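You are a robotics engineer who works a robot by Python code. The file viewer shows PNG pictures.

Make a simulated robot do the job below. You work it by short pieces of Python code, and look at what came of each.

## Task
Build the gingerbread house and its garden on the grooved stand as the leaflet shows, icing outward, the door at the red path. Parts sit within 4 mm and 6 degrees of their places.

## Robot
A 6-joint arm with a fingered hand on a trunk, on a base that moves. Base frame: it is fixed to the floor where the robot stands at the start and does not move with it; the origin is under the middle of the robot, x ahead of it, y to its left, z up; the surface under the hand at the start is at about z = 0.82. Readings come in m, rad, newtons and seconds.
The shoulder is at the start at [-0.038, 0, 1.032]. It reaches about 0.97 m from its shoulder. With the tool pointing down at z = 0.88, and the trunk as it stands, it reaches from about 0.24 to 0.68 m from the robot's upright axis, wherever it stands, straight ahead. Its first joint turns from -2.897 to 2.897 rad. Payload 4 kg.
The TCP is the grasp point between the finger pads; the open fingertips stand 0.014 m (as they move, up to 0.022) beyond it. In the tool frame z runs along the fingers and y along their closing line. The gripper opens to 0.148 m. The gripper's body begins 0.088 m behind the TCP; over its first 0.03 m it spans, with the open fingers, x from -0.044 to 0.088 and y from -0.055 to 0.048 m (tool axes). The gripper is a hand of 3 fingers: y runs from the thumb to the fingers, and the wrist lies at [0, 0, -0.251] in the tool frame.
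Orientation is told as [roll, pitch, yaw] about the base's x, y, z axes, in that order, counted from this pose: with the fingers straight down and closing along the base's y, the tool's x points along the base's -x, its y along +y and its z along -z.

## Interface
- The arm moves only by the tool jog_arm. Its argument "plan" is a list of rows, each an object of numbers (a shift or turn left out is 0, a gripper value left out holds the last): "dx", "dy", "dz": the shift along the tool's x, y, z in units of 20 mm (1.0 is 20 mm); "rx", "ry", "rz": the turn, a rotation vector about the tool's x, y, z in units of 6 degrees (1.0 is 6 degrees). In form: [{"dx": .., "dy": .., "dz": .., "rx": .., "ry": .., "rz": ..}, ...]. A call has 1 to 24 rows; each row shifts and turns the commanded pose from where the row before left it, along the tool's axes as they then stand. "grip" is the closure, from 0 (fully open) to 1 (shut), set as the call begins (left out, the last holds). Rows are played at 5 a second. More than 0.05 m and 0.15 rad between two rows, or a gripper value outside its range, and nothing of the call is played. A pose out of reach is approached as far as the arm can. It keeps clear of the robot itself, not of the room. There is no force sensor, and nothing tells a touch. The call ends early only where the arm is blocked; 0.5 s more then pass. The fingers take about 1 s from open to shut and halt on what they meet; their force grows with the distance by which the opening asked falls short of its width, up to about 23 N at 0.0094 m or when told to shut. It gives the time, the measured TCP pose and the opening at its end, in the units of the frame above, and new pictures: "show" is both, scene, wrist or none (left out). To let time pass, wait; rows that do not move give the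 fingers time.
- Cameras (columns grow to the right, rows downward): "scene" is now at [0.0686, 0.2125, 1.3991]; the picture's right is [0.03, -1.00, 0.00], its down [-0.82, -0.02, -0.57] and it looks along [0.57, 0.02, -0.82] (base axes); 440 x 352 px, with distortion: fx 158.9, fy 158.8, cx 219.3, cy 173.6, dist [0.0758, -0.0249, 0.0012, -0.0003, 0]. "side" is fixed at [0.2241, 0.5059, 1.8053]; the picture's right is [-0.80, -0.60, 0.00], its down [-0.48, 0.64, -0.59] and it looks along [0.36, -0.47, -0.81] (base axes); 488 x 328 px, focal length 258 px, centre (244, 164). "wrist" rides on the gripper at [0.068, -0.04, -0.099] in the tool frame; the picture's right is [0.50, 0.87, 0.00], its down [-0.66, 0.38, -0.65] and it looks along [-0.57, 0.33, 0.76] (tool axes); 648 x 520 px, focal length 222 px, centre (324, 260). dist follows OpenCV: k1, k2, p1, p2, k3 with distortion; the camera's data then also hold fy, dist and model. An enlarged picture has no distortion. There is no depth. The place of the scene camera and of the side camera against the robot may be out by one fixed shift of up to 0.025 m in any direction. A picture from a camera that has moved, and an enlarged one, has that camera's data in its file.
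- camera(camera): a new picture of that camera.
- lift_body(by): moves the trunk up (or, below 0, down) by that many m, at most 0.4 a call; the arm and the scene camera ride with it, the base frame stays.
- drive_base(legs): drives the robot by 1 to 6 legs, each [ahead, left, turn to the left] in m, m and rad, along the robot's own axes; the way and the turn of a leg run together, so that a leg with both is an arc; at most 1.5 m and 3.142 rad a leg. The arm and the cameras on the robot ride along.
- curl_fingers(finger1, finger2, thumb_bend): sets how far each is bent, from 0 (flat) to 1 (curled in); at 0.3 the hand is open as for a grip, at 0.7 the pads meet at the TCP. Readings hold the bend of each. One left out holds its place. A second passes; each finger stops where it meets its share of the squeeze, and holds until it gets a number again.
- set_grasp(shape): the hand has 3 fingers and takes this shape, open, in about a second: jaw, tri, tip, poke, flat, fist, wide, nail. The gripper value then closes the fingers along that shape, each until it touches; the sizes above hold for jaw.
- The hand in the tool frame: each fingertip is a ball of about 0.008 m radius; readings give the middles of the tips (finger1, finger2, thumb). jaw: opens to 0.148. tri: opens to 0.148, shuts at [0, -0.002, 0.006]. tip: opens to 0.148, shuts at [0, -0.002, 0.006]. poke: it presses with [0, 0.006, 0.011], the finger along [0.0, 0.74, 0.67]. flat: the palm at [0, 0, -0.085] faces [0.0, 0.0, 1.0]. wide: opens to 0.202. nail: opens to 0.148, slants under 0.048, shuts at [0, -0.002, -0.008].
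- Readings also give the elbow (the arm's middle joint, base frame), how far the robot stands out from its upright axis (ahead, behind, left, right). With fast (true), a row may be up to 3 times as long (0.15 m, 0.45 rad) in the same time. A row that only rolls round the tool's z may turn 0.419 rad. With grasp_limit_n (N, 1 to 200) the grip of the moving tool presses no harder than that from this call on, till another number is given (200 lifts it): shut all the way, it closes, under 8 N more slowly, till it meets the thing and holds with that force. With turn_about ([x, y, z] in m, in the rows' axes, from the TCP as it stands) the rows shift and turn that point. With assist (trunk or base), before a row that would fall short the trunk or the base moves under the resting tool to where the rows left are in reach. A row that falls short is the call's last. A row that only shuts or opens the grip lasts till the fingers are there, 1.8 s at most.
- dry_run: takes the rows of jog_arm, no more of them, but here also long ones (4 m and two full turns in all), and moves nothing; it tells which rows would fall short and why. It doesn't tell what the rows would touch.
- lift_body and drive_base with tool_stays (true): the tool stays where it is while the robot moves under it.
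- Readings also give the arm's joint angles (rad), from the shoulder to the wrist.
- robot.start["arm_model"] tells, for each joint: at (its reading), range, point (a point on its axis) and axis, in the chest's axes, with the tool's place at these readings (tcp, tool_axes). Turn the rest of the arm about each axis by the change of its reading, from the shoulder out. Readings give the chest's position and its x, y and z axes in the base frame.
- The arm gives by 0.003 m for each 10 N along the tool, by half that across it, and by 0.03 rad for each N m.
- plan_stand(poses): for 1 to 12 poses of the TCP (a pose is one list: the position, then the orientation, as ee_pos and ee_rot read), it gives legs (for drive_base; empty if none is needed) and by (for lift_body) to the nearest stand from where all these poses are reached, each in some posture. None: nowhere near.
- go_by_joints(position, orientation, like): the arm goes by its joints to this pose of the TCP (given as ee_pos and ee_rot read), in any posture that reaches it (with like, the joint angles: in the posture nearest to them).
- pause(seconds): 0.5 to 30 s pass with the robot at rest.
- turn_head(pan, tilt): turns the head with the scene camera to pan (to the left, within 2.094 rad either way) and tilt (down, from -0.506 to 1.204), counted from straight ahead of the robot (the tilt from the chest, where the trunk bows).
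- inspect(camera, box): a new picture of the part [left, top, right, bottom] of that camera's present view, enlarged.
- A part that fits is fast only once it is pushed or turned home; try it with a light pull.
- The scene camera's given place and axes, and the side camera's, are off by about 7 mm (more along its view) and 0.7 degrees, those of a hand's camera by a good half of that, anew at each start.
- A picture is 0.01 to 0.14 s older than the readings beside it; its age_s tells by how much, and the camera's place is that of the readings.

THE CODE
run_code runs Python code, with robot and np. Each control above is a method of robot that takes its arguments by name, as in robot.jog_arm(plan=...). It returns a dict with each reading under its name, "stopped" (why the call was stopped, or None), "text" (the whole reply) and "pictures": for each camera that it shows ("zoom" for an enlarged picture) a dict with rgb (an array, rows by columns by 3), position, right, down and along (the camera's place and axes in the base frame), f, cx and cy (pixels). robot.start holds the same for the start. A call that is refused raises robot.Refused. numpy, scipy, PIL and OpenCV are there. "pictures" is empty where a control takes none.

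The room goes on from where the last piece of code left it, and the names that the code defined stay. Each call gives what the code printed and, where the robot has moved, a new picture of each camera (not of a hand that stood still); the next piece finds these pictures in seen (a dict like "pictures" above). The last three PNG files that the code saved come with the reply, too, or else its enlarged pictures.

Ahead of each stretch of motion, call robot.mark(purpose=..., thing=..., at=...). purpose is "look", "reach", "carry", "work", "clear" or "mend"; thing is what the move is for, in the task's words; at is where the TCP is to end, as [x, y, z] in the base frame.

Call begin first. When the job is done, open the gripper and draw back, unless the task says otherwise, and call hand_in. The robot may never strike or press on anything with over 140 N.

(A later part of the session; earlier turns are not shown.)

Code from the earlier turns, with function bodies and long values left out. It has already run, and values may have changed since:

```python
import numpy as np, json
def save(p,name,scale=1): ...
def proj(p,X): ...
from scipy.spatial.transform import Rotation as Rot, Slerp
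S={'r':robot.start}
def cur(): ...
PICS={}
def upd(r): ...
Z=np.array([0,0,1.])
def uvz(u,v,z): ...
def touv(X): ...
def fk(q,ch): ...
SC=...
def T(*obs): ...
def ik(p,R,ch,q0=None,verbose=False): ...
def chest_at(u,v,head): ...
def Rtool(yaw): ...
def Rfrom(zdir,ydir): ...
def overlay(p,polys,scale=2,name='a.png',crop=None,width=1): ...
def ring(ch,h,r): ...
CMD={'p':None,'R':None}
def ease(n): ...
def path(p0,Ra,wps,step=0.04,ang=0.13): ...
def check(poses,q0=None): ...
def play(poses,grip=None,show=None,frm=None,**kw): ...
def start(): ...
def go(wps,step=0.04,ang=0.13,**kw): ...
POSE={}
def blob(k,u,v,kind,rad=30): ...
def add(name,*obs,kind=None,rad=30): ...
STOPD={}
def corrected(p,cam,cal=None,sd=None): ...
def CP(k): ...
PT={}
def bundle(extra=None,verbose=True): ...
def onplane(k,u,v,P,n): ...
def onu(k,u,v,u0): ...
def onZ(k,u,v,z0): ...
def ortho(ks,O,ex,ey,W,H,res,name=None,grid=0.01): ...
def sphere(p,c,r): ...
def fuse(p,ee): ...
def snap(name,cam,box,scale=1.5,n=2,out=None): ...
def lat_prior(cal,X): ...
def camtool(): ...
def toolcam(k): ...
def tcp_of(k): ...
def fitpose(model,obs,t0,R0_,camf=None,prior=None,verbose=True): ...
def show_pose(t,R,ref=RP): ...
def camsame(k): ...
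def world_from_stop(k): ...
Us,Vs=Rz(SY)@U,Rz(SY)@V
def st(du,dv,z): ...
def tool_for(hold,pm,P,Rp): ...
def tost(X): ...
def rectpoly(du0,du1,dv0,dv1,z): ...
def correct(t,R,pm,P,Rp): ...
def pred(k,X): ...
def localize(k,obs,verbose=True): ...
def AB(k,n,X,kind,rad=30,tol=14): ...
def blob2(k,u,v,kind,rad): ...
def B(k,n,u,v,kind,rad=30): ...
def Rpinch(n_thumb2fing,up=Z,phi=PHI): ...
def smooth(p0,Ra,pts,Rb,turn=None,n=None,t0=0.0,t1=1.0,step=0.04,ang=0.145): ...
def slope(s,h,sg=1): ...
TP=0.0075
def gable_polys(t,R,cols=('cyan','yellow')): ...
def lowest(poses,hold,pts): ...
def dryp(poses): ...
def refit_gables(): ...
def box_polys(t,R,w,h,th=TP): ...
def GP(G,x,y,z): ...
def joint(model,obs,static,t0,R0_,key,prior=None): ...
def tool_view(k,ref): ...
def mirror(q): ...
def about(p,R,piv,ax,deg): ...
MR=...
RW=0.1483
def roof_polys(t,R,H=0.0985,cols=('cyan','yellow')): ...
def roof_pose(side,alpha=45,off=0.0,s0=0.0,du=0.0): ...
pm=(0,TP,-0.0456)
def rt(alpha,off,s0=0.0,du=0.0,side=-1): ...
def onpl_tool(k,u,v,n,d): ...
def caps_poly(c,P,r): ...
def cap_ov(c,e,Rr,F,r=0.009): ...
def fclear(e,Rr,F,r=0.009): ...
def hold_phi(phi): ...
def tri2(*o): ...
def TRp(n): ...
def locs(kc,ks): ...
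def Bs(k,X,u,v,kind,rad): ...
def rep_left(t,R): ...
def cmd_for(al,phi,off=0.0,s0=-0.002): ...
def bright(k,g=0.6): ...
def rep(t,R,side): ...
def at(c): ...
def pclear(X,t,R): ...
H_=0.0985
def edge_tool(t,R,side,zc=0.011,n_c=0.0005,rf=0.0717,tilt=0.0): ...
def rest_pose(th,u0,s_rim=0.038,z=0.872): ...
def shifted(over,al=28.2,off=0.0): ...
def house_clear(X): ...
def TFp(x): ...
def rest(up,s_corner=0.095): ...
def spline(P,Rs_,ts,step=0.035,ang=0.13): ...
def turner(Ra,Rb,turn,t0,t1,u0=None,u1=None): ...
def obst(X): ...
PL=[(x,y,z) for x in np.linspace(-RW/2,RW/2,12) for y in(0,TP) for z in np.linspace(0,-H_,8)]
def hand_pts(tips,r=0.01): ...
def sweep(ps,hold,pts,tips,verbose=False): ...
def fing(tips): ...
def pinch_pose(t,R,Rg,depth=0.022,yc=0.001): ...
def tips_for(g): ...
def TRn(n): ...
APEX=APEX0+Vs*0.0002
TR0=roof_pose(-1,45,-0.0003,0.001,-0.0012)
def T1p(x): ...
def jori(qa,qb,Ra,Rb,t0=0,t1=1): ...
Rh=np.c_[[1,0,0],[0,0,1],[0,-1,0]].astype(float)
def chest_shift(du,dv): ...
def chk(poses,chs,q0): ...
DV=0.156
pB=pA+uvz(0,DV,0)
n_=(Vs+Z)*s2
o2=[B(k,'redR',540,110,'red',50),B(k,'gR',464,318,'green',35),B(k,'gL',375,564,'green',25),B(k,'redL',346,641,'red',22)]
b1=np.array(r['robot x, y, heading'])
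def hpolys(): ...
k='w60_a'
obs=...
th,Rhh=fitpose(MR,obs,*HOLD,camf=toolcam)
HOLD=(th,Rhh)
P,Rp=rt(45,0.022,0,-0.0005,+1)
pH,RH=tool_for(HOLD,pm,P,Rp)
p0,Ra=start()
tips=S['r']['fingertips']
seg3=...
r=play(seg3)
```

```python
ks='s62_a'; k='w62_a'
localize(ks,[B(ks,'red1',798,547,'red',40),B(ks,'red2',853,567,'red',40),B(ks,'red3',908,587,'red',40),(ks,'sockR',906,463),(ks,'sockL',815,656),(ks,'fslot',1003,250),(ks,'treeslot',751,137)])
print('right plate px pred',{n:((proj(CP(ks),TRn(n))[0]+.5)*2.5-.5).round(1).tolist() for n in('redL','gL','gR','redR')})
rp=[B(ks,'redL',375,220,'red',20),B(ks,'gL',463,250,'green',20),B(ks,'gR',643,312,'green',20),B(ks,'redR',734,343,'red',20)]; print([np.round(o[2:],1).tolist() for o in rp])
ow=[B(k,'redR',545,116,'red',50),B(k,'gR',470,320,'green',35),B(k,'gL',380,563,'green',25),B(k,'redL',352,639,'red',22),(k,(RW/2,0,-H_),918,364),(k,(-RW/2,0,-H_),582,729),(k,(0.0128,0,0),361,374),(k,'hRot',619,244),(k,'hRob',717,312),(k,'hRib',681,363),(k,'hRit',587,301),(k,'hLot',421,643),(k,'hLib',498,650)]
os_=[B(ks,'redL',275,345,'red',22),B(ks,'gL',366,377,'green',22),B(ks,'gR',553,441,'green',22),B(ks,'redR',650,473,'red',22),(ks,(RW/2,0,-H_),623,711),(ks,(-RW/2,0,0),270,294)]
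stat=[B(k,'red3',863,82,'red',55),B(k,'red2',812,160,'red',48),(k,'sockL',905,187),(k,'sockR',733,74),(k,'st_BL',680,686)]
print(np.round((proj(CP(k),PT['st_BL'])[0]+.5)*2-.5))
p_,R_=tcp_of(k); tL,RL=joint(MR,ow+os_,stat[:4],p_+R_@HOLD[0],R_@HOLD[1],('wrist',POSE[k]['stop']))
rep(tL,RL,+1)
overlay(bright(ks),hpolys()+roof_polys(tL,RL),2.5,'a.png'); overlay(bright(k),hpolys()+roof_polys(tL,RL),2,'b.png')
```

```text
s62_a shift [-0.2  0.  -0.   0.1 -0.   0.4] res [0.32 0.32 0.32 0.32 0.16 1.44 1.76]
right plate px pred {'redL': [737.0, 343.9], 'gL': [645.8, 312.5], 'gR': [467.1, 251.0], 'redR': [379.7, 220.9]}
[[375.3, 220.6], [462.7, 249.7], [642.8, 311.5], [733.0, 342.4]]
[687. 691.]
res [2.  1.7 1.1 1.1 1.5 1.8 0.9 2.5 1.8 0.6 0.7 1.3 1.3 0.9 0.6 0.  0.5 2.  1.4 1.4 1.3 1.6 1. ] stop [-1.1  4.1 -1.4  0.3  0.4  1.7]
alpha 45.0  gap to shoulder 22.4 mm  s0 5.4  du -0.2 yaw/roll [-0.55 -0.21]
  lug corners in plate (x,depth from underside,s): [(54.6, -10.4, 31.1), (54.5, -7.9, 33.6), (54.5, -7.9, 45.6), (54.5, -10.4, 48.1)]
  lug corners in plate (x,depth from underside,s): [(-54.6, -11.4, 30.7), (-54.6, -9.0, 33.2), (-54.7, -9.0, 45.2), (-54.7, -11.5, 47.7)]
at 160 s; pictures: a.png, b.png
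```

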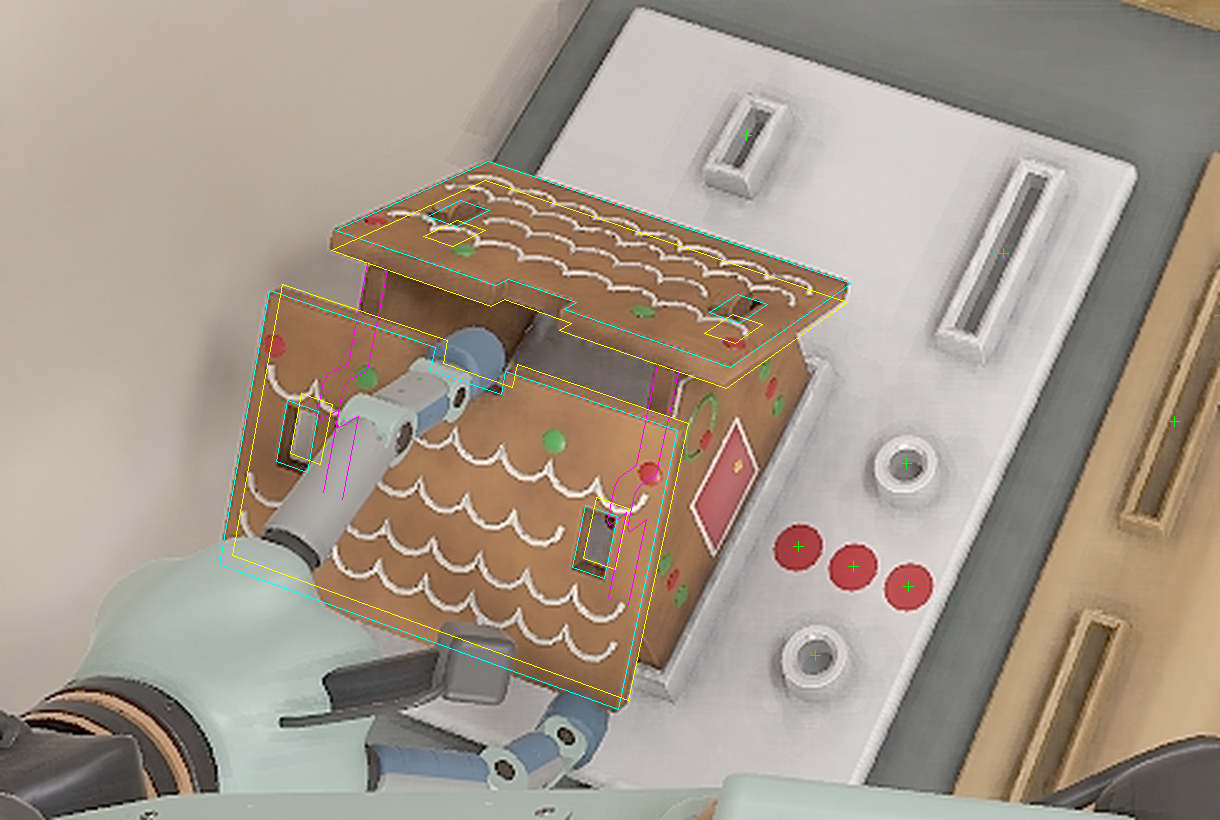

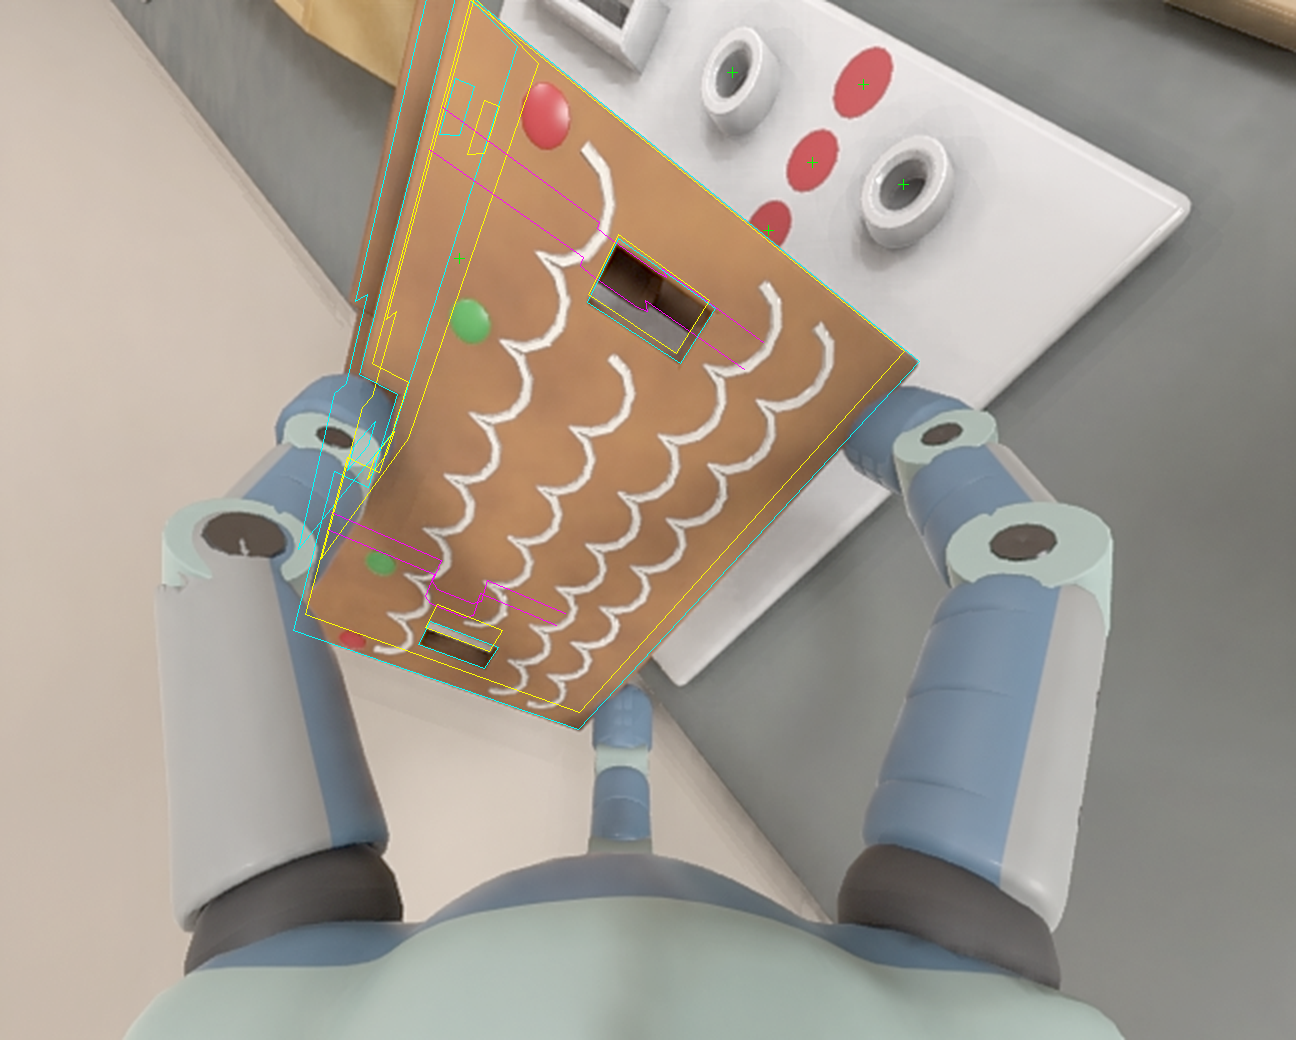

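```python
P,Rp=rt(45,0.0145,-0.0004,-0.0002,+1); p1,R1=correct(tL,RL,pm,P,Rp)
p0,Ra=start(); mid=p1+n_*0.005
robot.mark(purpose='carry',thing='left roof plate',at=p1.tolist())
r=play([(mid,R1),(p1,R1)])
def lookL(i):
    global tL,RL
    k='w%d_a'%i; ks='s%d_a'%i
    snap(k,'wrist',[60,0,620,440],2); snap(ks,'side',[140,180,215,255],2.5)
    localize(ks,[B(ks,'red1',798,547,'red',40),B(ks,'red2',853,567,'red',40),B(ks,'red3',908,587,'red',40),(ks,'sockR',906,463),(ks,'sockL',815,656)])
    p_,R_=cur(); 
    def pr(kk,X): return (proj(CP(kk),X)[0]+.5)*SC[kk]-.5
    def BB(kk,n,X,kind,rad):
        u,v=pr(kk,X)
        for _ in range(3): u,v=blob2(kk,u,v,kind,rad)
        return (kk,n,u,v)
    t_,R_=tL+(CMD['p']-p0),RL
    ow_=[B(k,o[1],o[2],o[3],kd,rd) for o,kd,rd in zip(ow[:4],('red','green','green','red'),(50,35,25,22))]
    print('in-hand shift px',np.round([np.subtract(a[2:],b[2:]) for a,b in zip(ow_,ow)],1).tolist())
    ow_+=[(k,)+o[1:] for o in ow[4:]]
    os2=[BB(ks,n,t_+R_@np.array(MR[n]),kd,22) for n,kd in(('redL','red'),('gL','green'),('gR','green'),('redR','red'))]
    print([np.round(o[2:]).tolist() for o in os2])
    STOPD[('wrist',POSE[k]['stop'])]=STOPD[('wrist',POSE['w62_a']['stop'])].copy()
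    stat=[BB(k,'red3',PT['red3'],'red',55),BB(k,'red2',PT['red2'],'red',45)]; print([np.round(o[2:]).tolist() for o in stat])
    tL,RL=joint(MR,ow_+os2,stat,t_,R_,('wrist',POSE[k]['stop'])); rep(tL,RL,+1)
    print('right plate',[np.round(B(ks,*a)[2:],1).tolist() for a in(('redL',375,220,'red',20),('gL',463,250,'green',20),('gR',643,312,'green',20),('redR',734,343,'red',20))])
    save(bright(ks,0.75),'a.png',2.5); save(bright(k,0.6),'b.png',2)
lookL(63)
```

```text
t 160.7 uvz [0.7615 0.1709 0.9351] err mm [ 0.5  2.  -1. ] deg [0.2  0.1  0.25] w 0.1035 q [-0.232, 0.579, 0.0, 1.03, -0.81, 1.562, -1.225] stopped None
{"joints allow a turn about the tool's z of": [4.189, -1.745]}
s63_a shift [-0.   0.  -0.1  0.   0.1 -0. ] res [0.08 0.16 0.16 0.32 0.16]
in-hand shift px [[-0.1, -0.0], [0.0, 0.0], [-0.0, -0.1], [0.2, 0.2]]
[[291.0, 321.0], [382.0, 354.0], [567.0, 418.0], [661.0, 450.0]]
[[878.0, 95.0], [826.0, 174.0]]
res [2.1 1.6 1.  0.7 1.2 2.1 0.7 2.5 1.8 0.8 0.7 1.3 1.4 0.5 0.4 0.5 0.6 0.4 0.5] stop [-0.5  3.3 -2.   1.6  0.1  0.3]
alpha 44.5  gap to shoulder 14.8 mm  s0 0.4  du 0.7 yaw/roll [ 0.26 -0.09]
  lug corners in plate (x,depth from underside,s): [(55.3, -3.1, 36.1), (55.3, -0.6, 38.6), (55.3, -0.7, 50.6), (55.2, -3.3, 53.1)]
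  lug corners in plate (x,depth from underside,s): [(-53.9, -2.6, 35.9), (-53.9, -0.1, 38.4), (-53.9, -0.2, 50.4), (-54.0, -2.8, 53.0)]
right plate [[375.6, 220.5], [463.1, 249.6], [642.7, 311.7], [733.4, 342.3]]
at 161 s; pictures: scene, wrist, side, a.png, b.png
```

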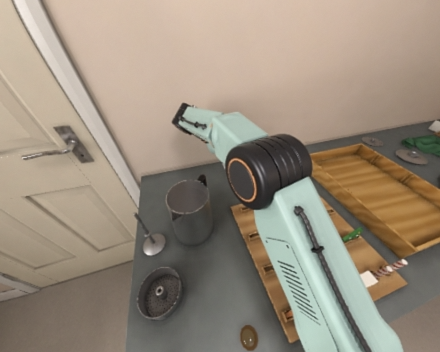

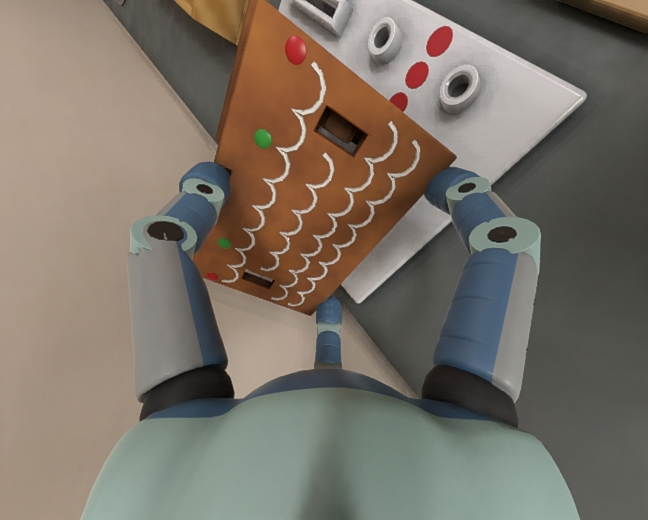

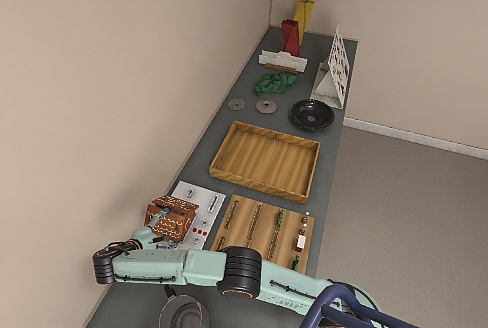

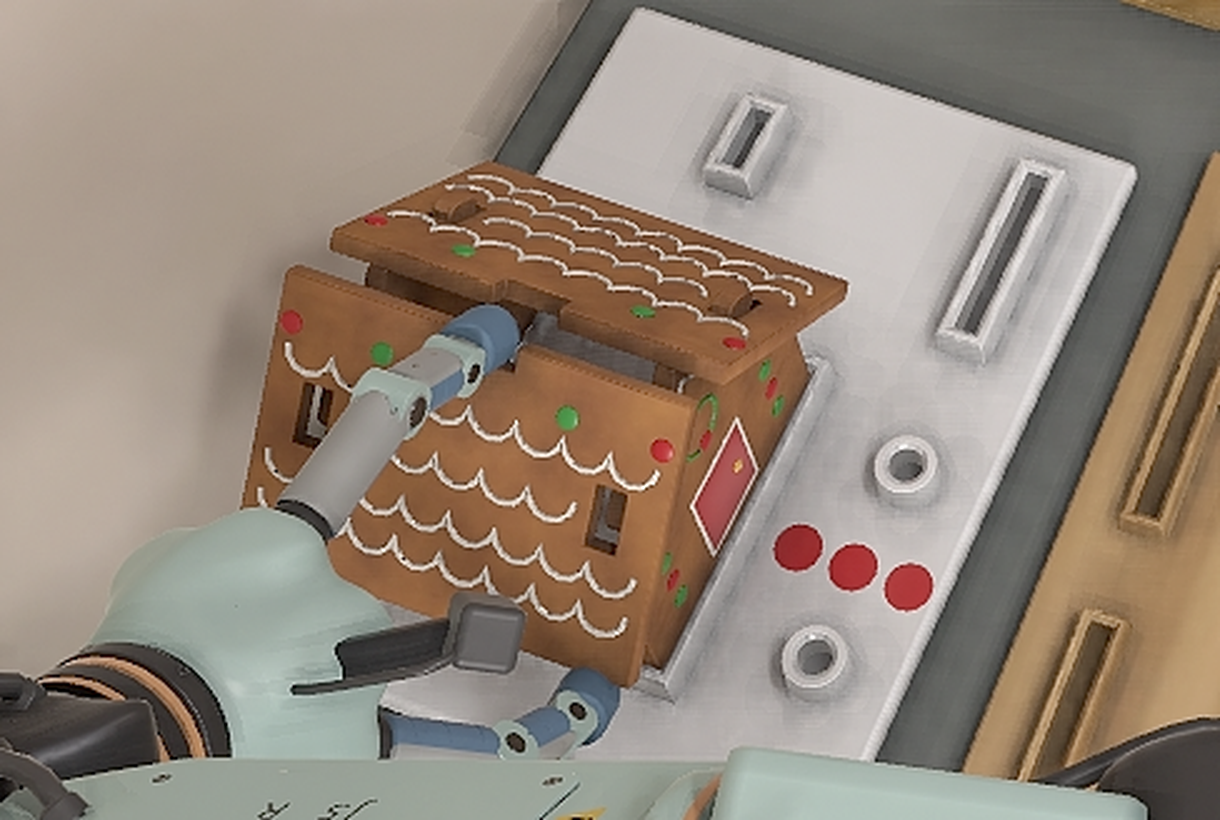

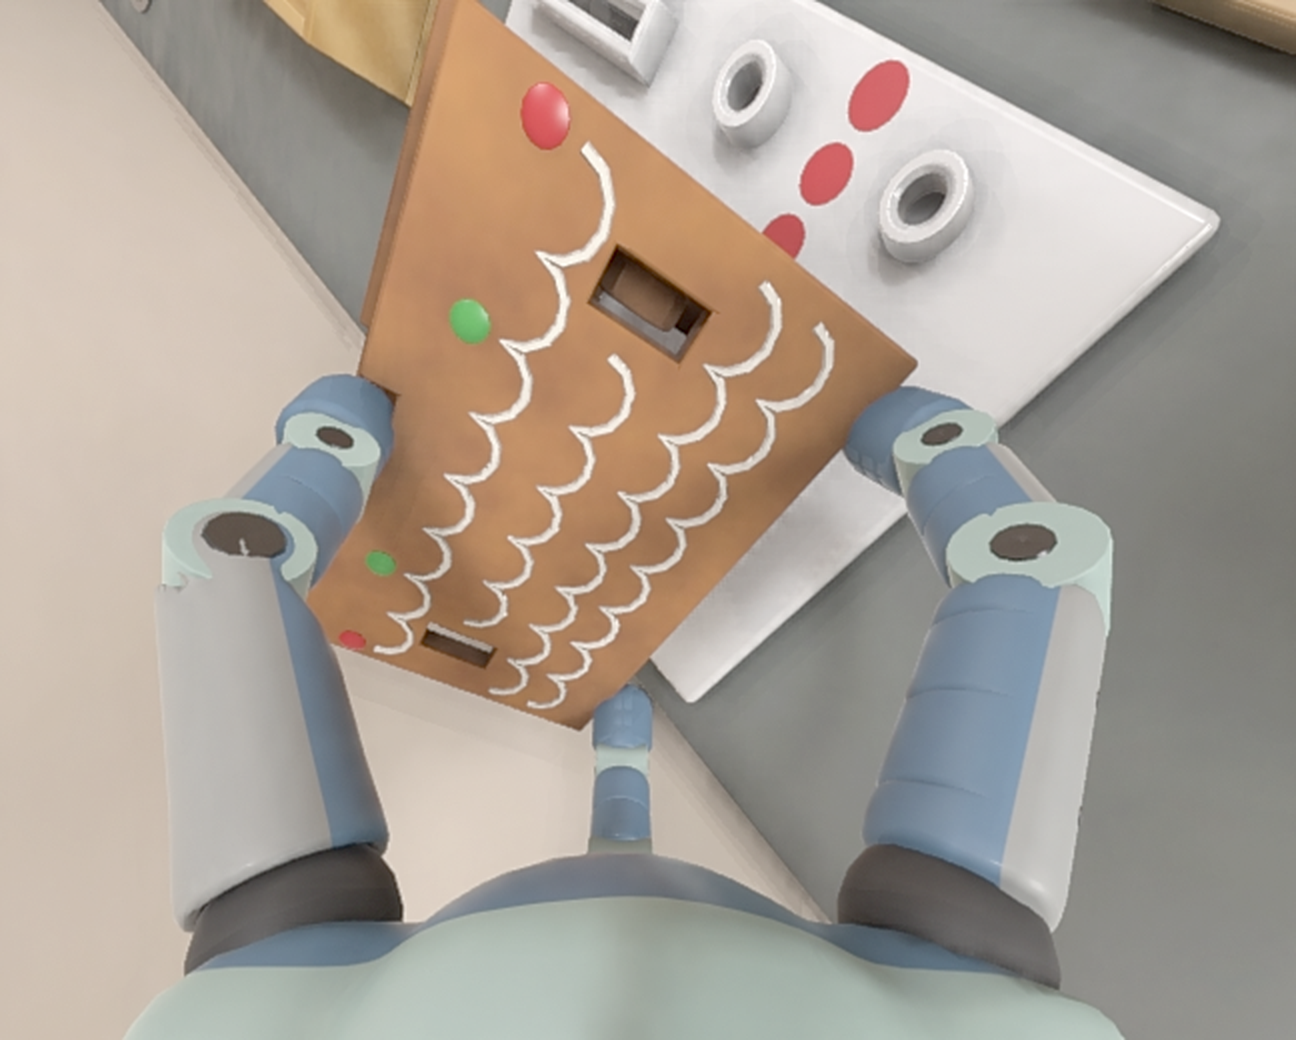

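```python
P,Rp=rt(45,0.0008,-0.0005,-0.0001,+1); p1,R1=correct(tL,RL,pm,P,Rp)
p0,Ra=start()
robot.mark(purpose='carry',thing='left roof plate',at=p1.tolist())
r=play([(p1+n_*0.011,R1),(p1+n_*0.007,R1),(p1+n_*0.003,R1),(p1,R1)])
lookL(64)
```

```text
t 162.0 uvz [0.7603 0.1602 0.9262] err mm [ 0.3  1.5 -0.6] deg [ 0.15 -0.05  0.08] w 0.1034 q [-0.218, 0.572, 0.0, 1.073, -0.822, 1.527, -1.204] stopped None
{"joints allow a turn about the tool's z of": [4.189, -1.745]}
s64_a shift [-0.   0.  -0.1  0.   0.1 -0. ] res [0.08 0.16 0.16 0.32 0.16]
in-hand shift px [[-0.4, -0.2], [-0.0, 0.1], [-0.1, -0.0], [-0.1, -0.2]]
[[319.0, 308.0], [408.0, 339.0], [591.0, 403.0], [684.0, 435.0]]
[[899.0, 98.0], [842.0, 181.0]]
res [2.2 1.5 1.  0.9 1.2 2.1 0.7 2.5 1.8 0.8 0.7 1.3 1.4 0.6 0.4 0.5 0.5 0.4 0.4] stop [-0.6  3.6 -1.9  1.4  0.2  0.3]
alpha 45.1  gap to shoulder 1.3 mm  s0 -1.2  du -0.7 yaw/roll [0.06 0.18]
  lug corners in plate (x,depth from underside,s): [(53.9, 10.1, 37.3), (53.9, 12.6, 39.7), (54.0, 12.6, 51.7), (54.0, 10.1, 54.3)]
  lug corners in plate (x,depth from underside,s): [(-55.3, 10.2, 37.6), (-55.3, 12.7, 40.1), (-55.2, 12.7, 52.1), (-55.2, 10.2, 54.6)]
right plate [[375.6, 220.5], [463.4, 249.7], [643.2, 310.8], [733.8, 342.2]]
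at 162 s; pictures: scene, wrist, side, a.png, b.png
```

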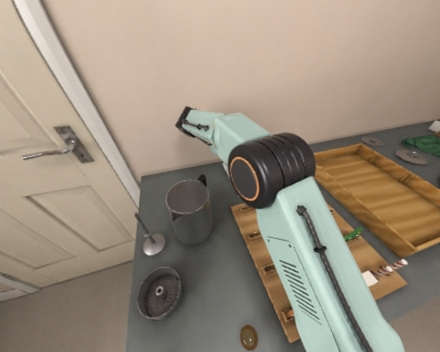

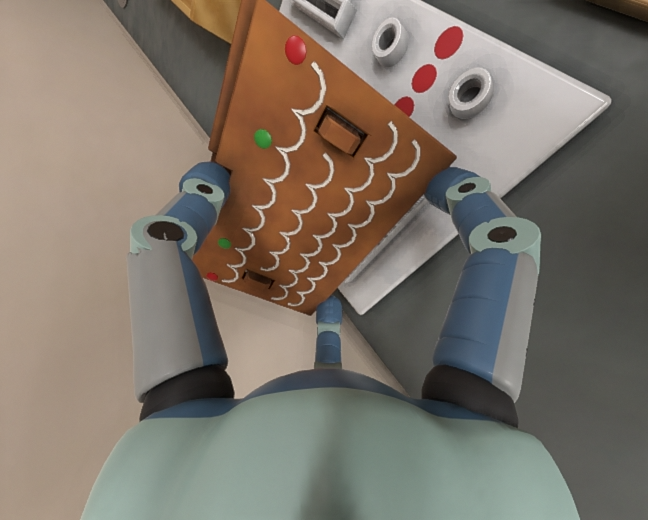

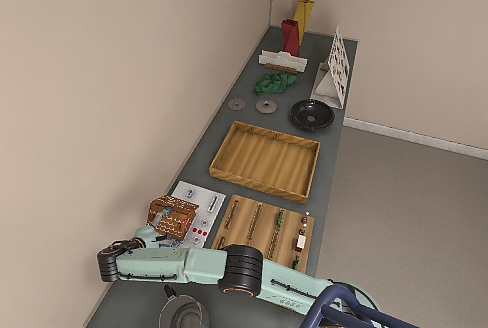

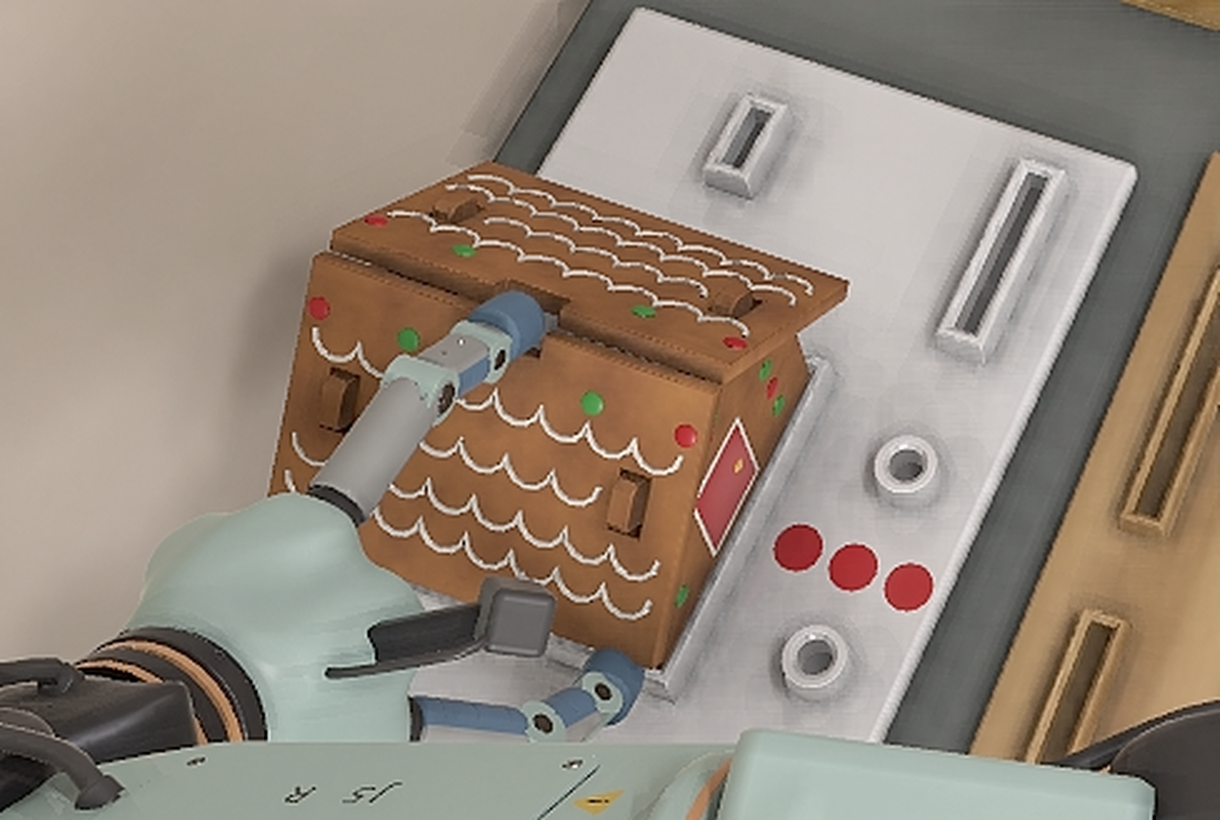

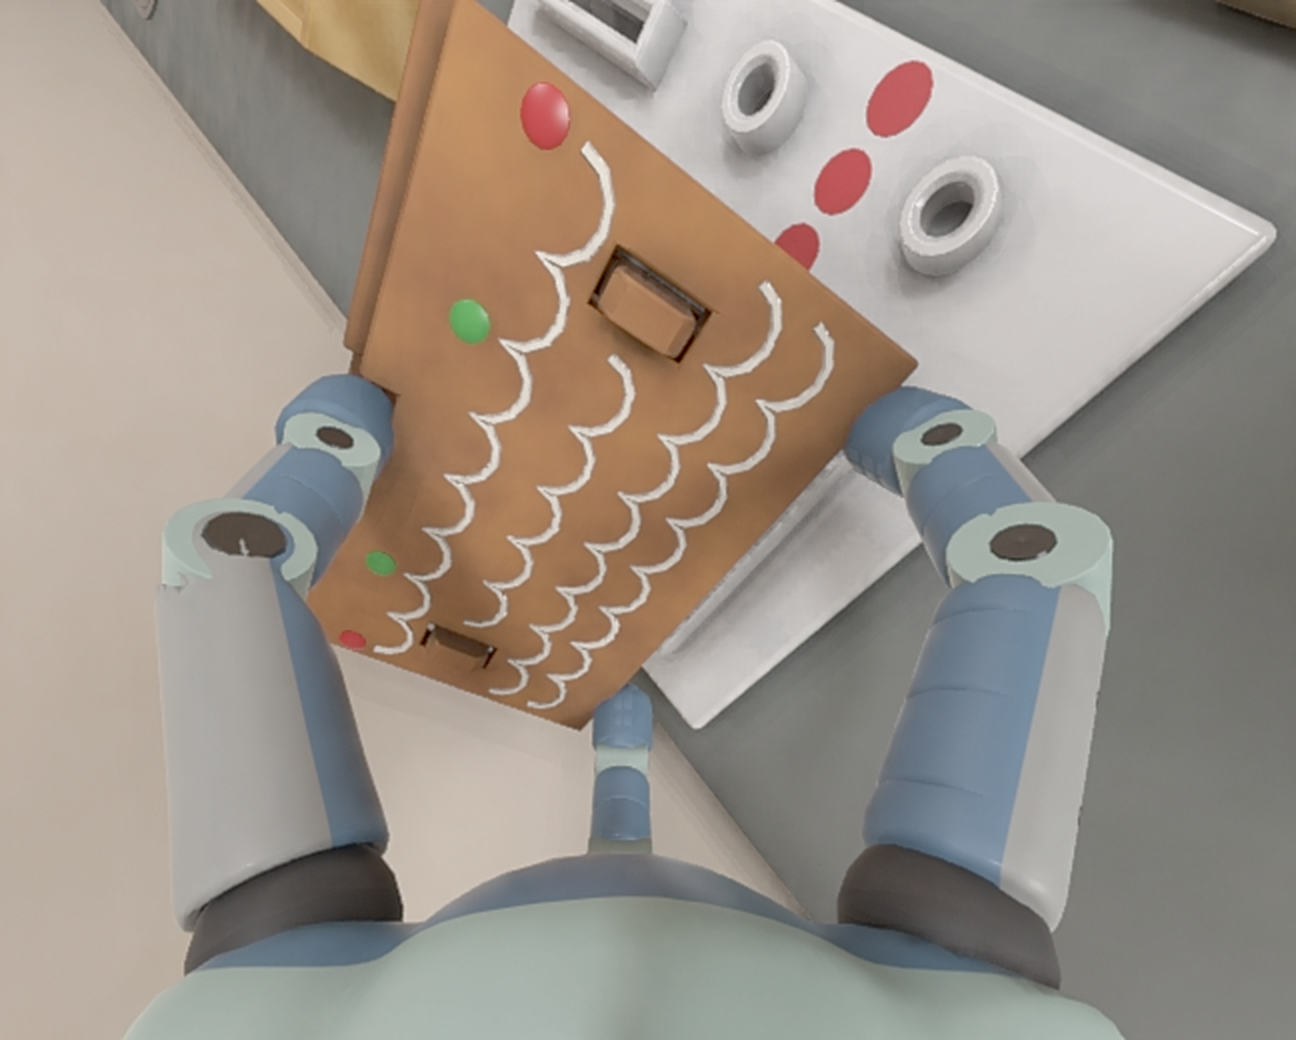

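```python
P,Rp=rt(45,0.0002,0.0004,-0.0004,+1); p1,_=correct(tL,RL,pm,P,RL)
p0,Ra=start(); print(touv(p1-p0)*1000)
robot.mark(purpose='carry',thing='left roof plate',at=p1.tolist())
r=play([(p1,Ra)])
robot.mark(purpose='clear',thing='left roof plate',at=p1.tolist())
r=play([(p1,Ra)],grip=0.03); print(r['fingertips'])
snap('w65_a','wrist',[60,0,620,440],2); snap('s65_a','side',[140,180,215,255],2.5)
save(bright('s65_a',0.75),'a.png',2.5); save(bright('w65_a',0.6),'b.png',2)
```

```text
[ 0.2873  0.2903 -1.9253]
t 162.4 uvz [0.7603 0.1598 0.9252] err mm [-0.   0.8  0.3] deg [0.04 0.06 0.08] w 0.1034 q [-0.22, 0.574, 0.0, 1.073, -0.822, 1.527, -1.203] stopped None
{"joints allow a turn about the tool's z of": [4.189, -1.745]}
t 163.5 uvz [0.7599 0.1584 0.9249] err mm [-0.4 -0.5  0. ] deg [ 0.04 -0.05  0.08] w 0.1428 q [-0.218, 0.574, 0.0, 1.077, -0.822, 1.524, -1.201] stopped None
{"joints allow a turn about the tool's z of": [4.189, -1.745]}
[[0.068, 0.0395, 0.0053], [-0.0681, 0.04, 0.0064], [0.0002, -0.0791, 0.0066]]
at 163 s; pictures: scene, wrist, side, a.png, b.png
```

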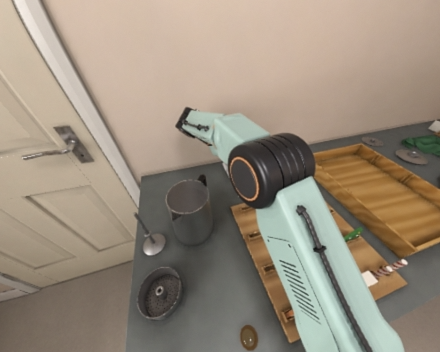

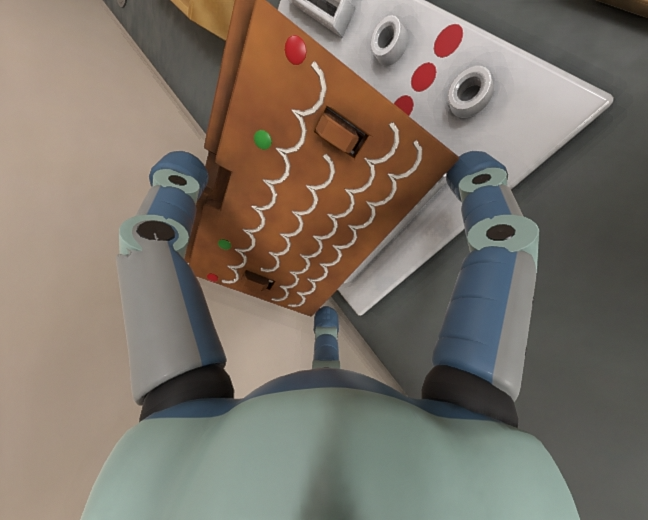

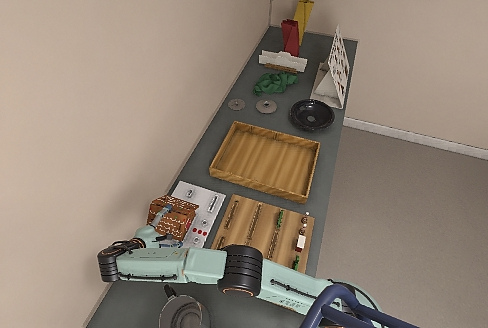

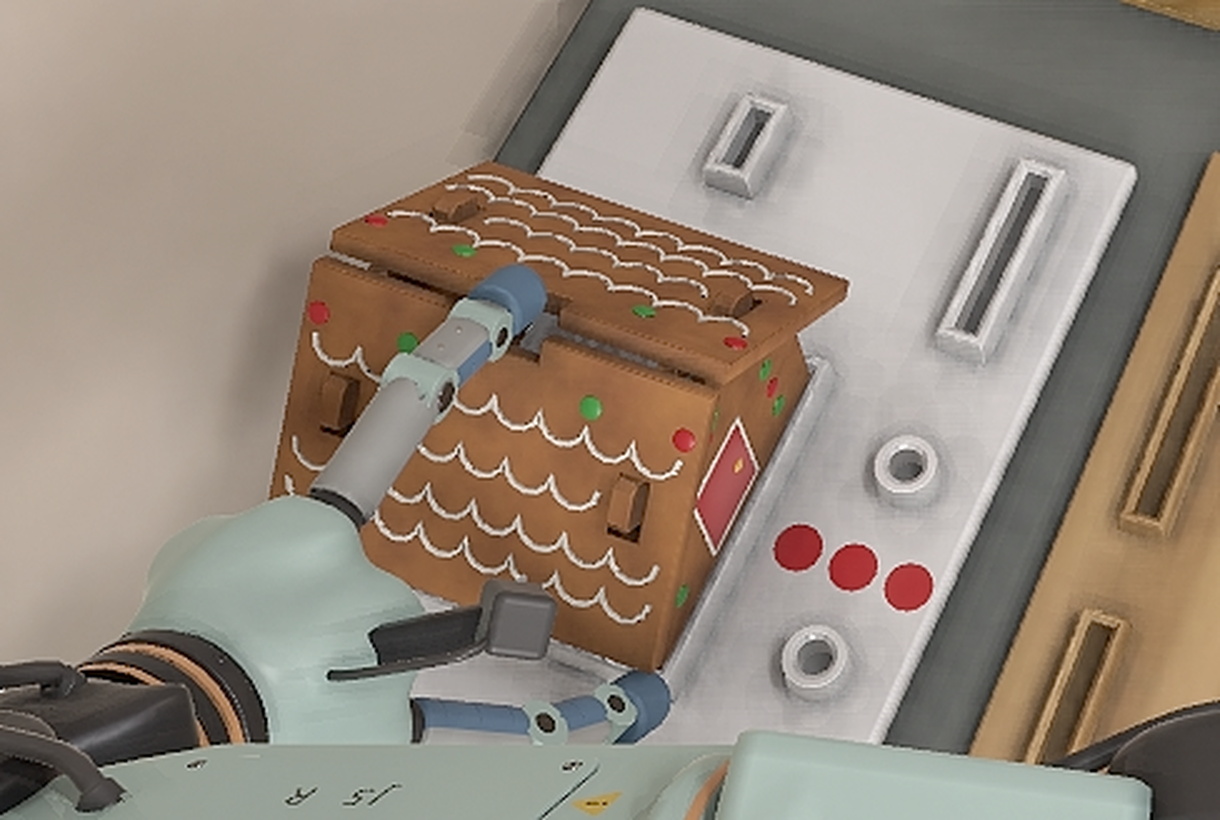

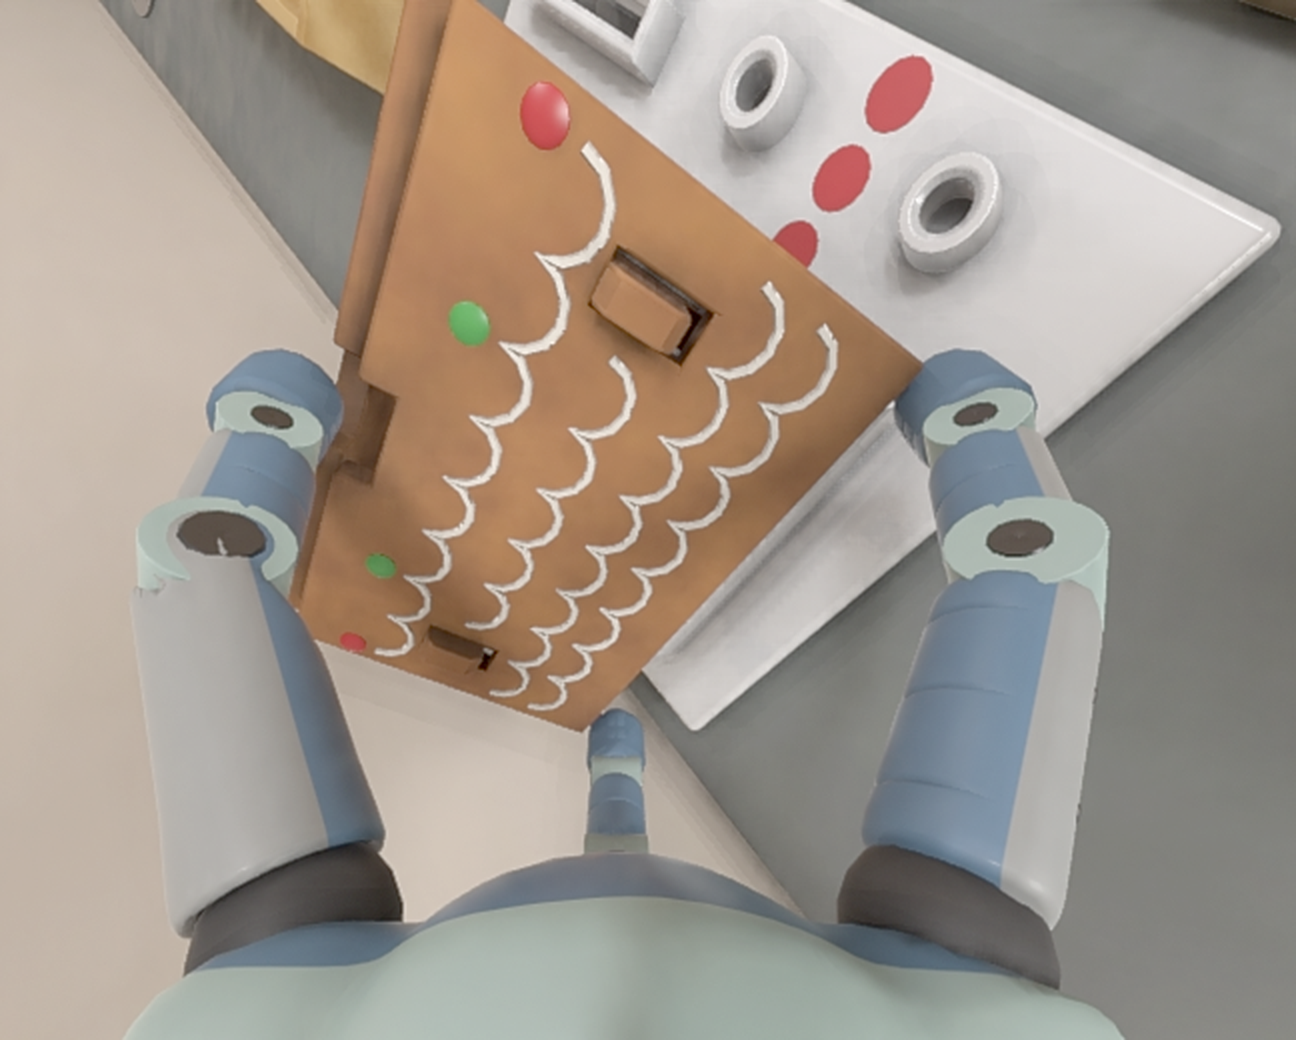

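```python
print(list(PICS.keys()))
print({k:touv(PT[k]).round(4).tolist() for k in PT if k.startswith('chim') or k.startswith('cane')})
save(bright('w34_d',0.75),'a.png',SC['w34_d']); save(bright('c34_a',0.75),'b.png',SC['c34_a']); save(bright('c60_a',0.75),'c.png',SC['c60_a'])
print(SC['w34_d'],SC['c34_a'],touv(CP('w34_d')['position']),touv(CP('c34_a')['position']),touv(CP('c60_a')['position']))
```

```text
['w0_a', 'w0_b', 'w0_c', 's_a', 's_b', 's_c', 's_d', 's_e', 's_f', 'c1_a', 'c1_b', 'c1_c', 'z4', 'z5', 'c2_a', 'w1_a', 'w1_b', 'c3_a', 'w1_c', 'w1_f', 'w2_a', 'w2_b', 'c4_a', 'w3_a', 'c5_a', 'w4_a', 'w5_a', 'c6_a', 'w6_a', 'w6_b', 'c7_a', 'w7_a', 'c8_a', 'w8_a', 'w8_b', 'w8_c', 'w9_a', 'c9_a', 'w9_b', 'w10_a', 'c10_a', 'w11_a', 'w11_b', 'c11_a', 'w11_c', 'w12_a', 'c12_a', 'w13_a', 'w13_c', 'w14_a', 'c14_a', 's14_a', 'w14_b', 'w15_a', 'w15_b', 'w15_c', 'w16_a', 'c16_a', 's16_a', 'c16_b', 's16_b', 'w17_a', 'c17_a', 's17_a', 'w17_b', 'w18_a', 'w18_b', 'c18_a', 'w19_a', 'c19_a', 'w20_a', 'w21_a', 'w22_a', 'c22_a', 's22_a', 'w22_b', 'w23_b', 'w23_a', 'w24_a', 'c24_a', 's24_a', 'w25_a', 'c25_a', 's25_a', 'w25_b', 'w26_a', 'c26_a', 's26_a', 'w27_a', 'c27_a', 's27_a', 'w27_b', 'w28_a', 'w29_a', 'c29_a', 's29_a', 'w30_a', 'w30_b', 'w31_b', 'w32_b', 'w33_b', 'w34_a', 'w34_b', 'w34_c', 'w34_d', 'c34_a', 'w35_b', 'w36_b', 'w37_b', 'c37_a', 's37_a', 'w38_b', 'c38_a', 's38_a', 'w39_b', 'c39_a', 's39_a', 'c39_b', 'w40_b', 'c40_a', 's40_a', 'w40_c', 'c40_b', 'w41_b', 'c41_a', 's41_a', 'c41_b', 's41_b', 'w41_c', 'w42_b', 'c42_a', 's42_a', 'w42_c', 'c42_b', 's42_b', 'w43_b', 'c43_a', 's43_a', 'c43_b', 's43_b', 's43_c', 'W0', 'C0', 'S0', 'w44_a', 'c44_a', 's44_a', 'w45_a', 'c45_a', 's45_a', 'w46_a', 'c46_a', 's46_a', 'w47_a', 'c47_a', 's47_a', 'w48_a', 'c48_a', 's48_a', 'c48_b', 's48_b',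 'w49_a', 's49_a', 'c49_a', 'w50_a', 'c50_a', 's50_a', 'w51_a', 'c51_a', 's51_a', 'w52_a', 'c52_a', 's52_a', 'w53_a', 'c53_a', 'w54_a', 'c54_a', 's54_a', 'w55_a', 'c55_a', 's55_a', 'w56_a', 'c56_a', 's56_a', 'w57_a', 'c57_a', 'w58_a', 'c58_a', 'w59_a', 'w60_a', 'c60_a', 'c60_b', 'c61_a', 'w61_a', 'w62_a', 'c62_a', 's62_a', 'w63_a', 's63_a', 'w64_a', 's64_a', 'w65_a', 's65_a']
{'caneR_top': [0.2752, -0.0797, 0.8931], 'caneL_top': [0.2749, -0.0296, 0.8931], 'chim_top_BL': [0.286, 0.0539, 0.876], 'chim_top_FL': [0.2629, 0.0532, 0.8764], 'chim_top_BR': [0.2863, 0.0079, 0.8769], 'chim_top_FR': [0.263, 0.0078, 0.8769]}
1.5 2.5 [0.4039 0.2267 1.0468] [0.2712 0.2404 1.3324] [0.2714 0.2405 1.3324]
at 163 s; pictures: a.png, b.png, c.png
```

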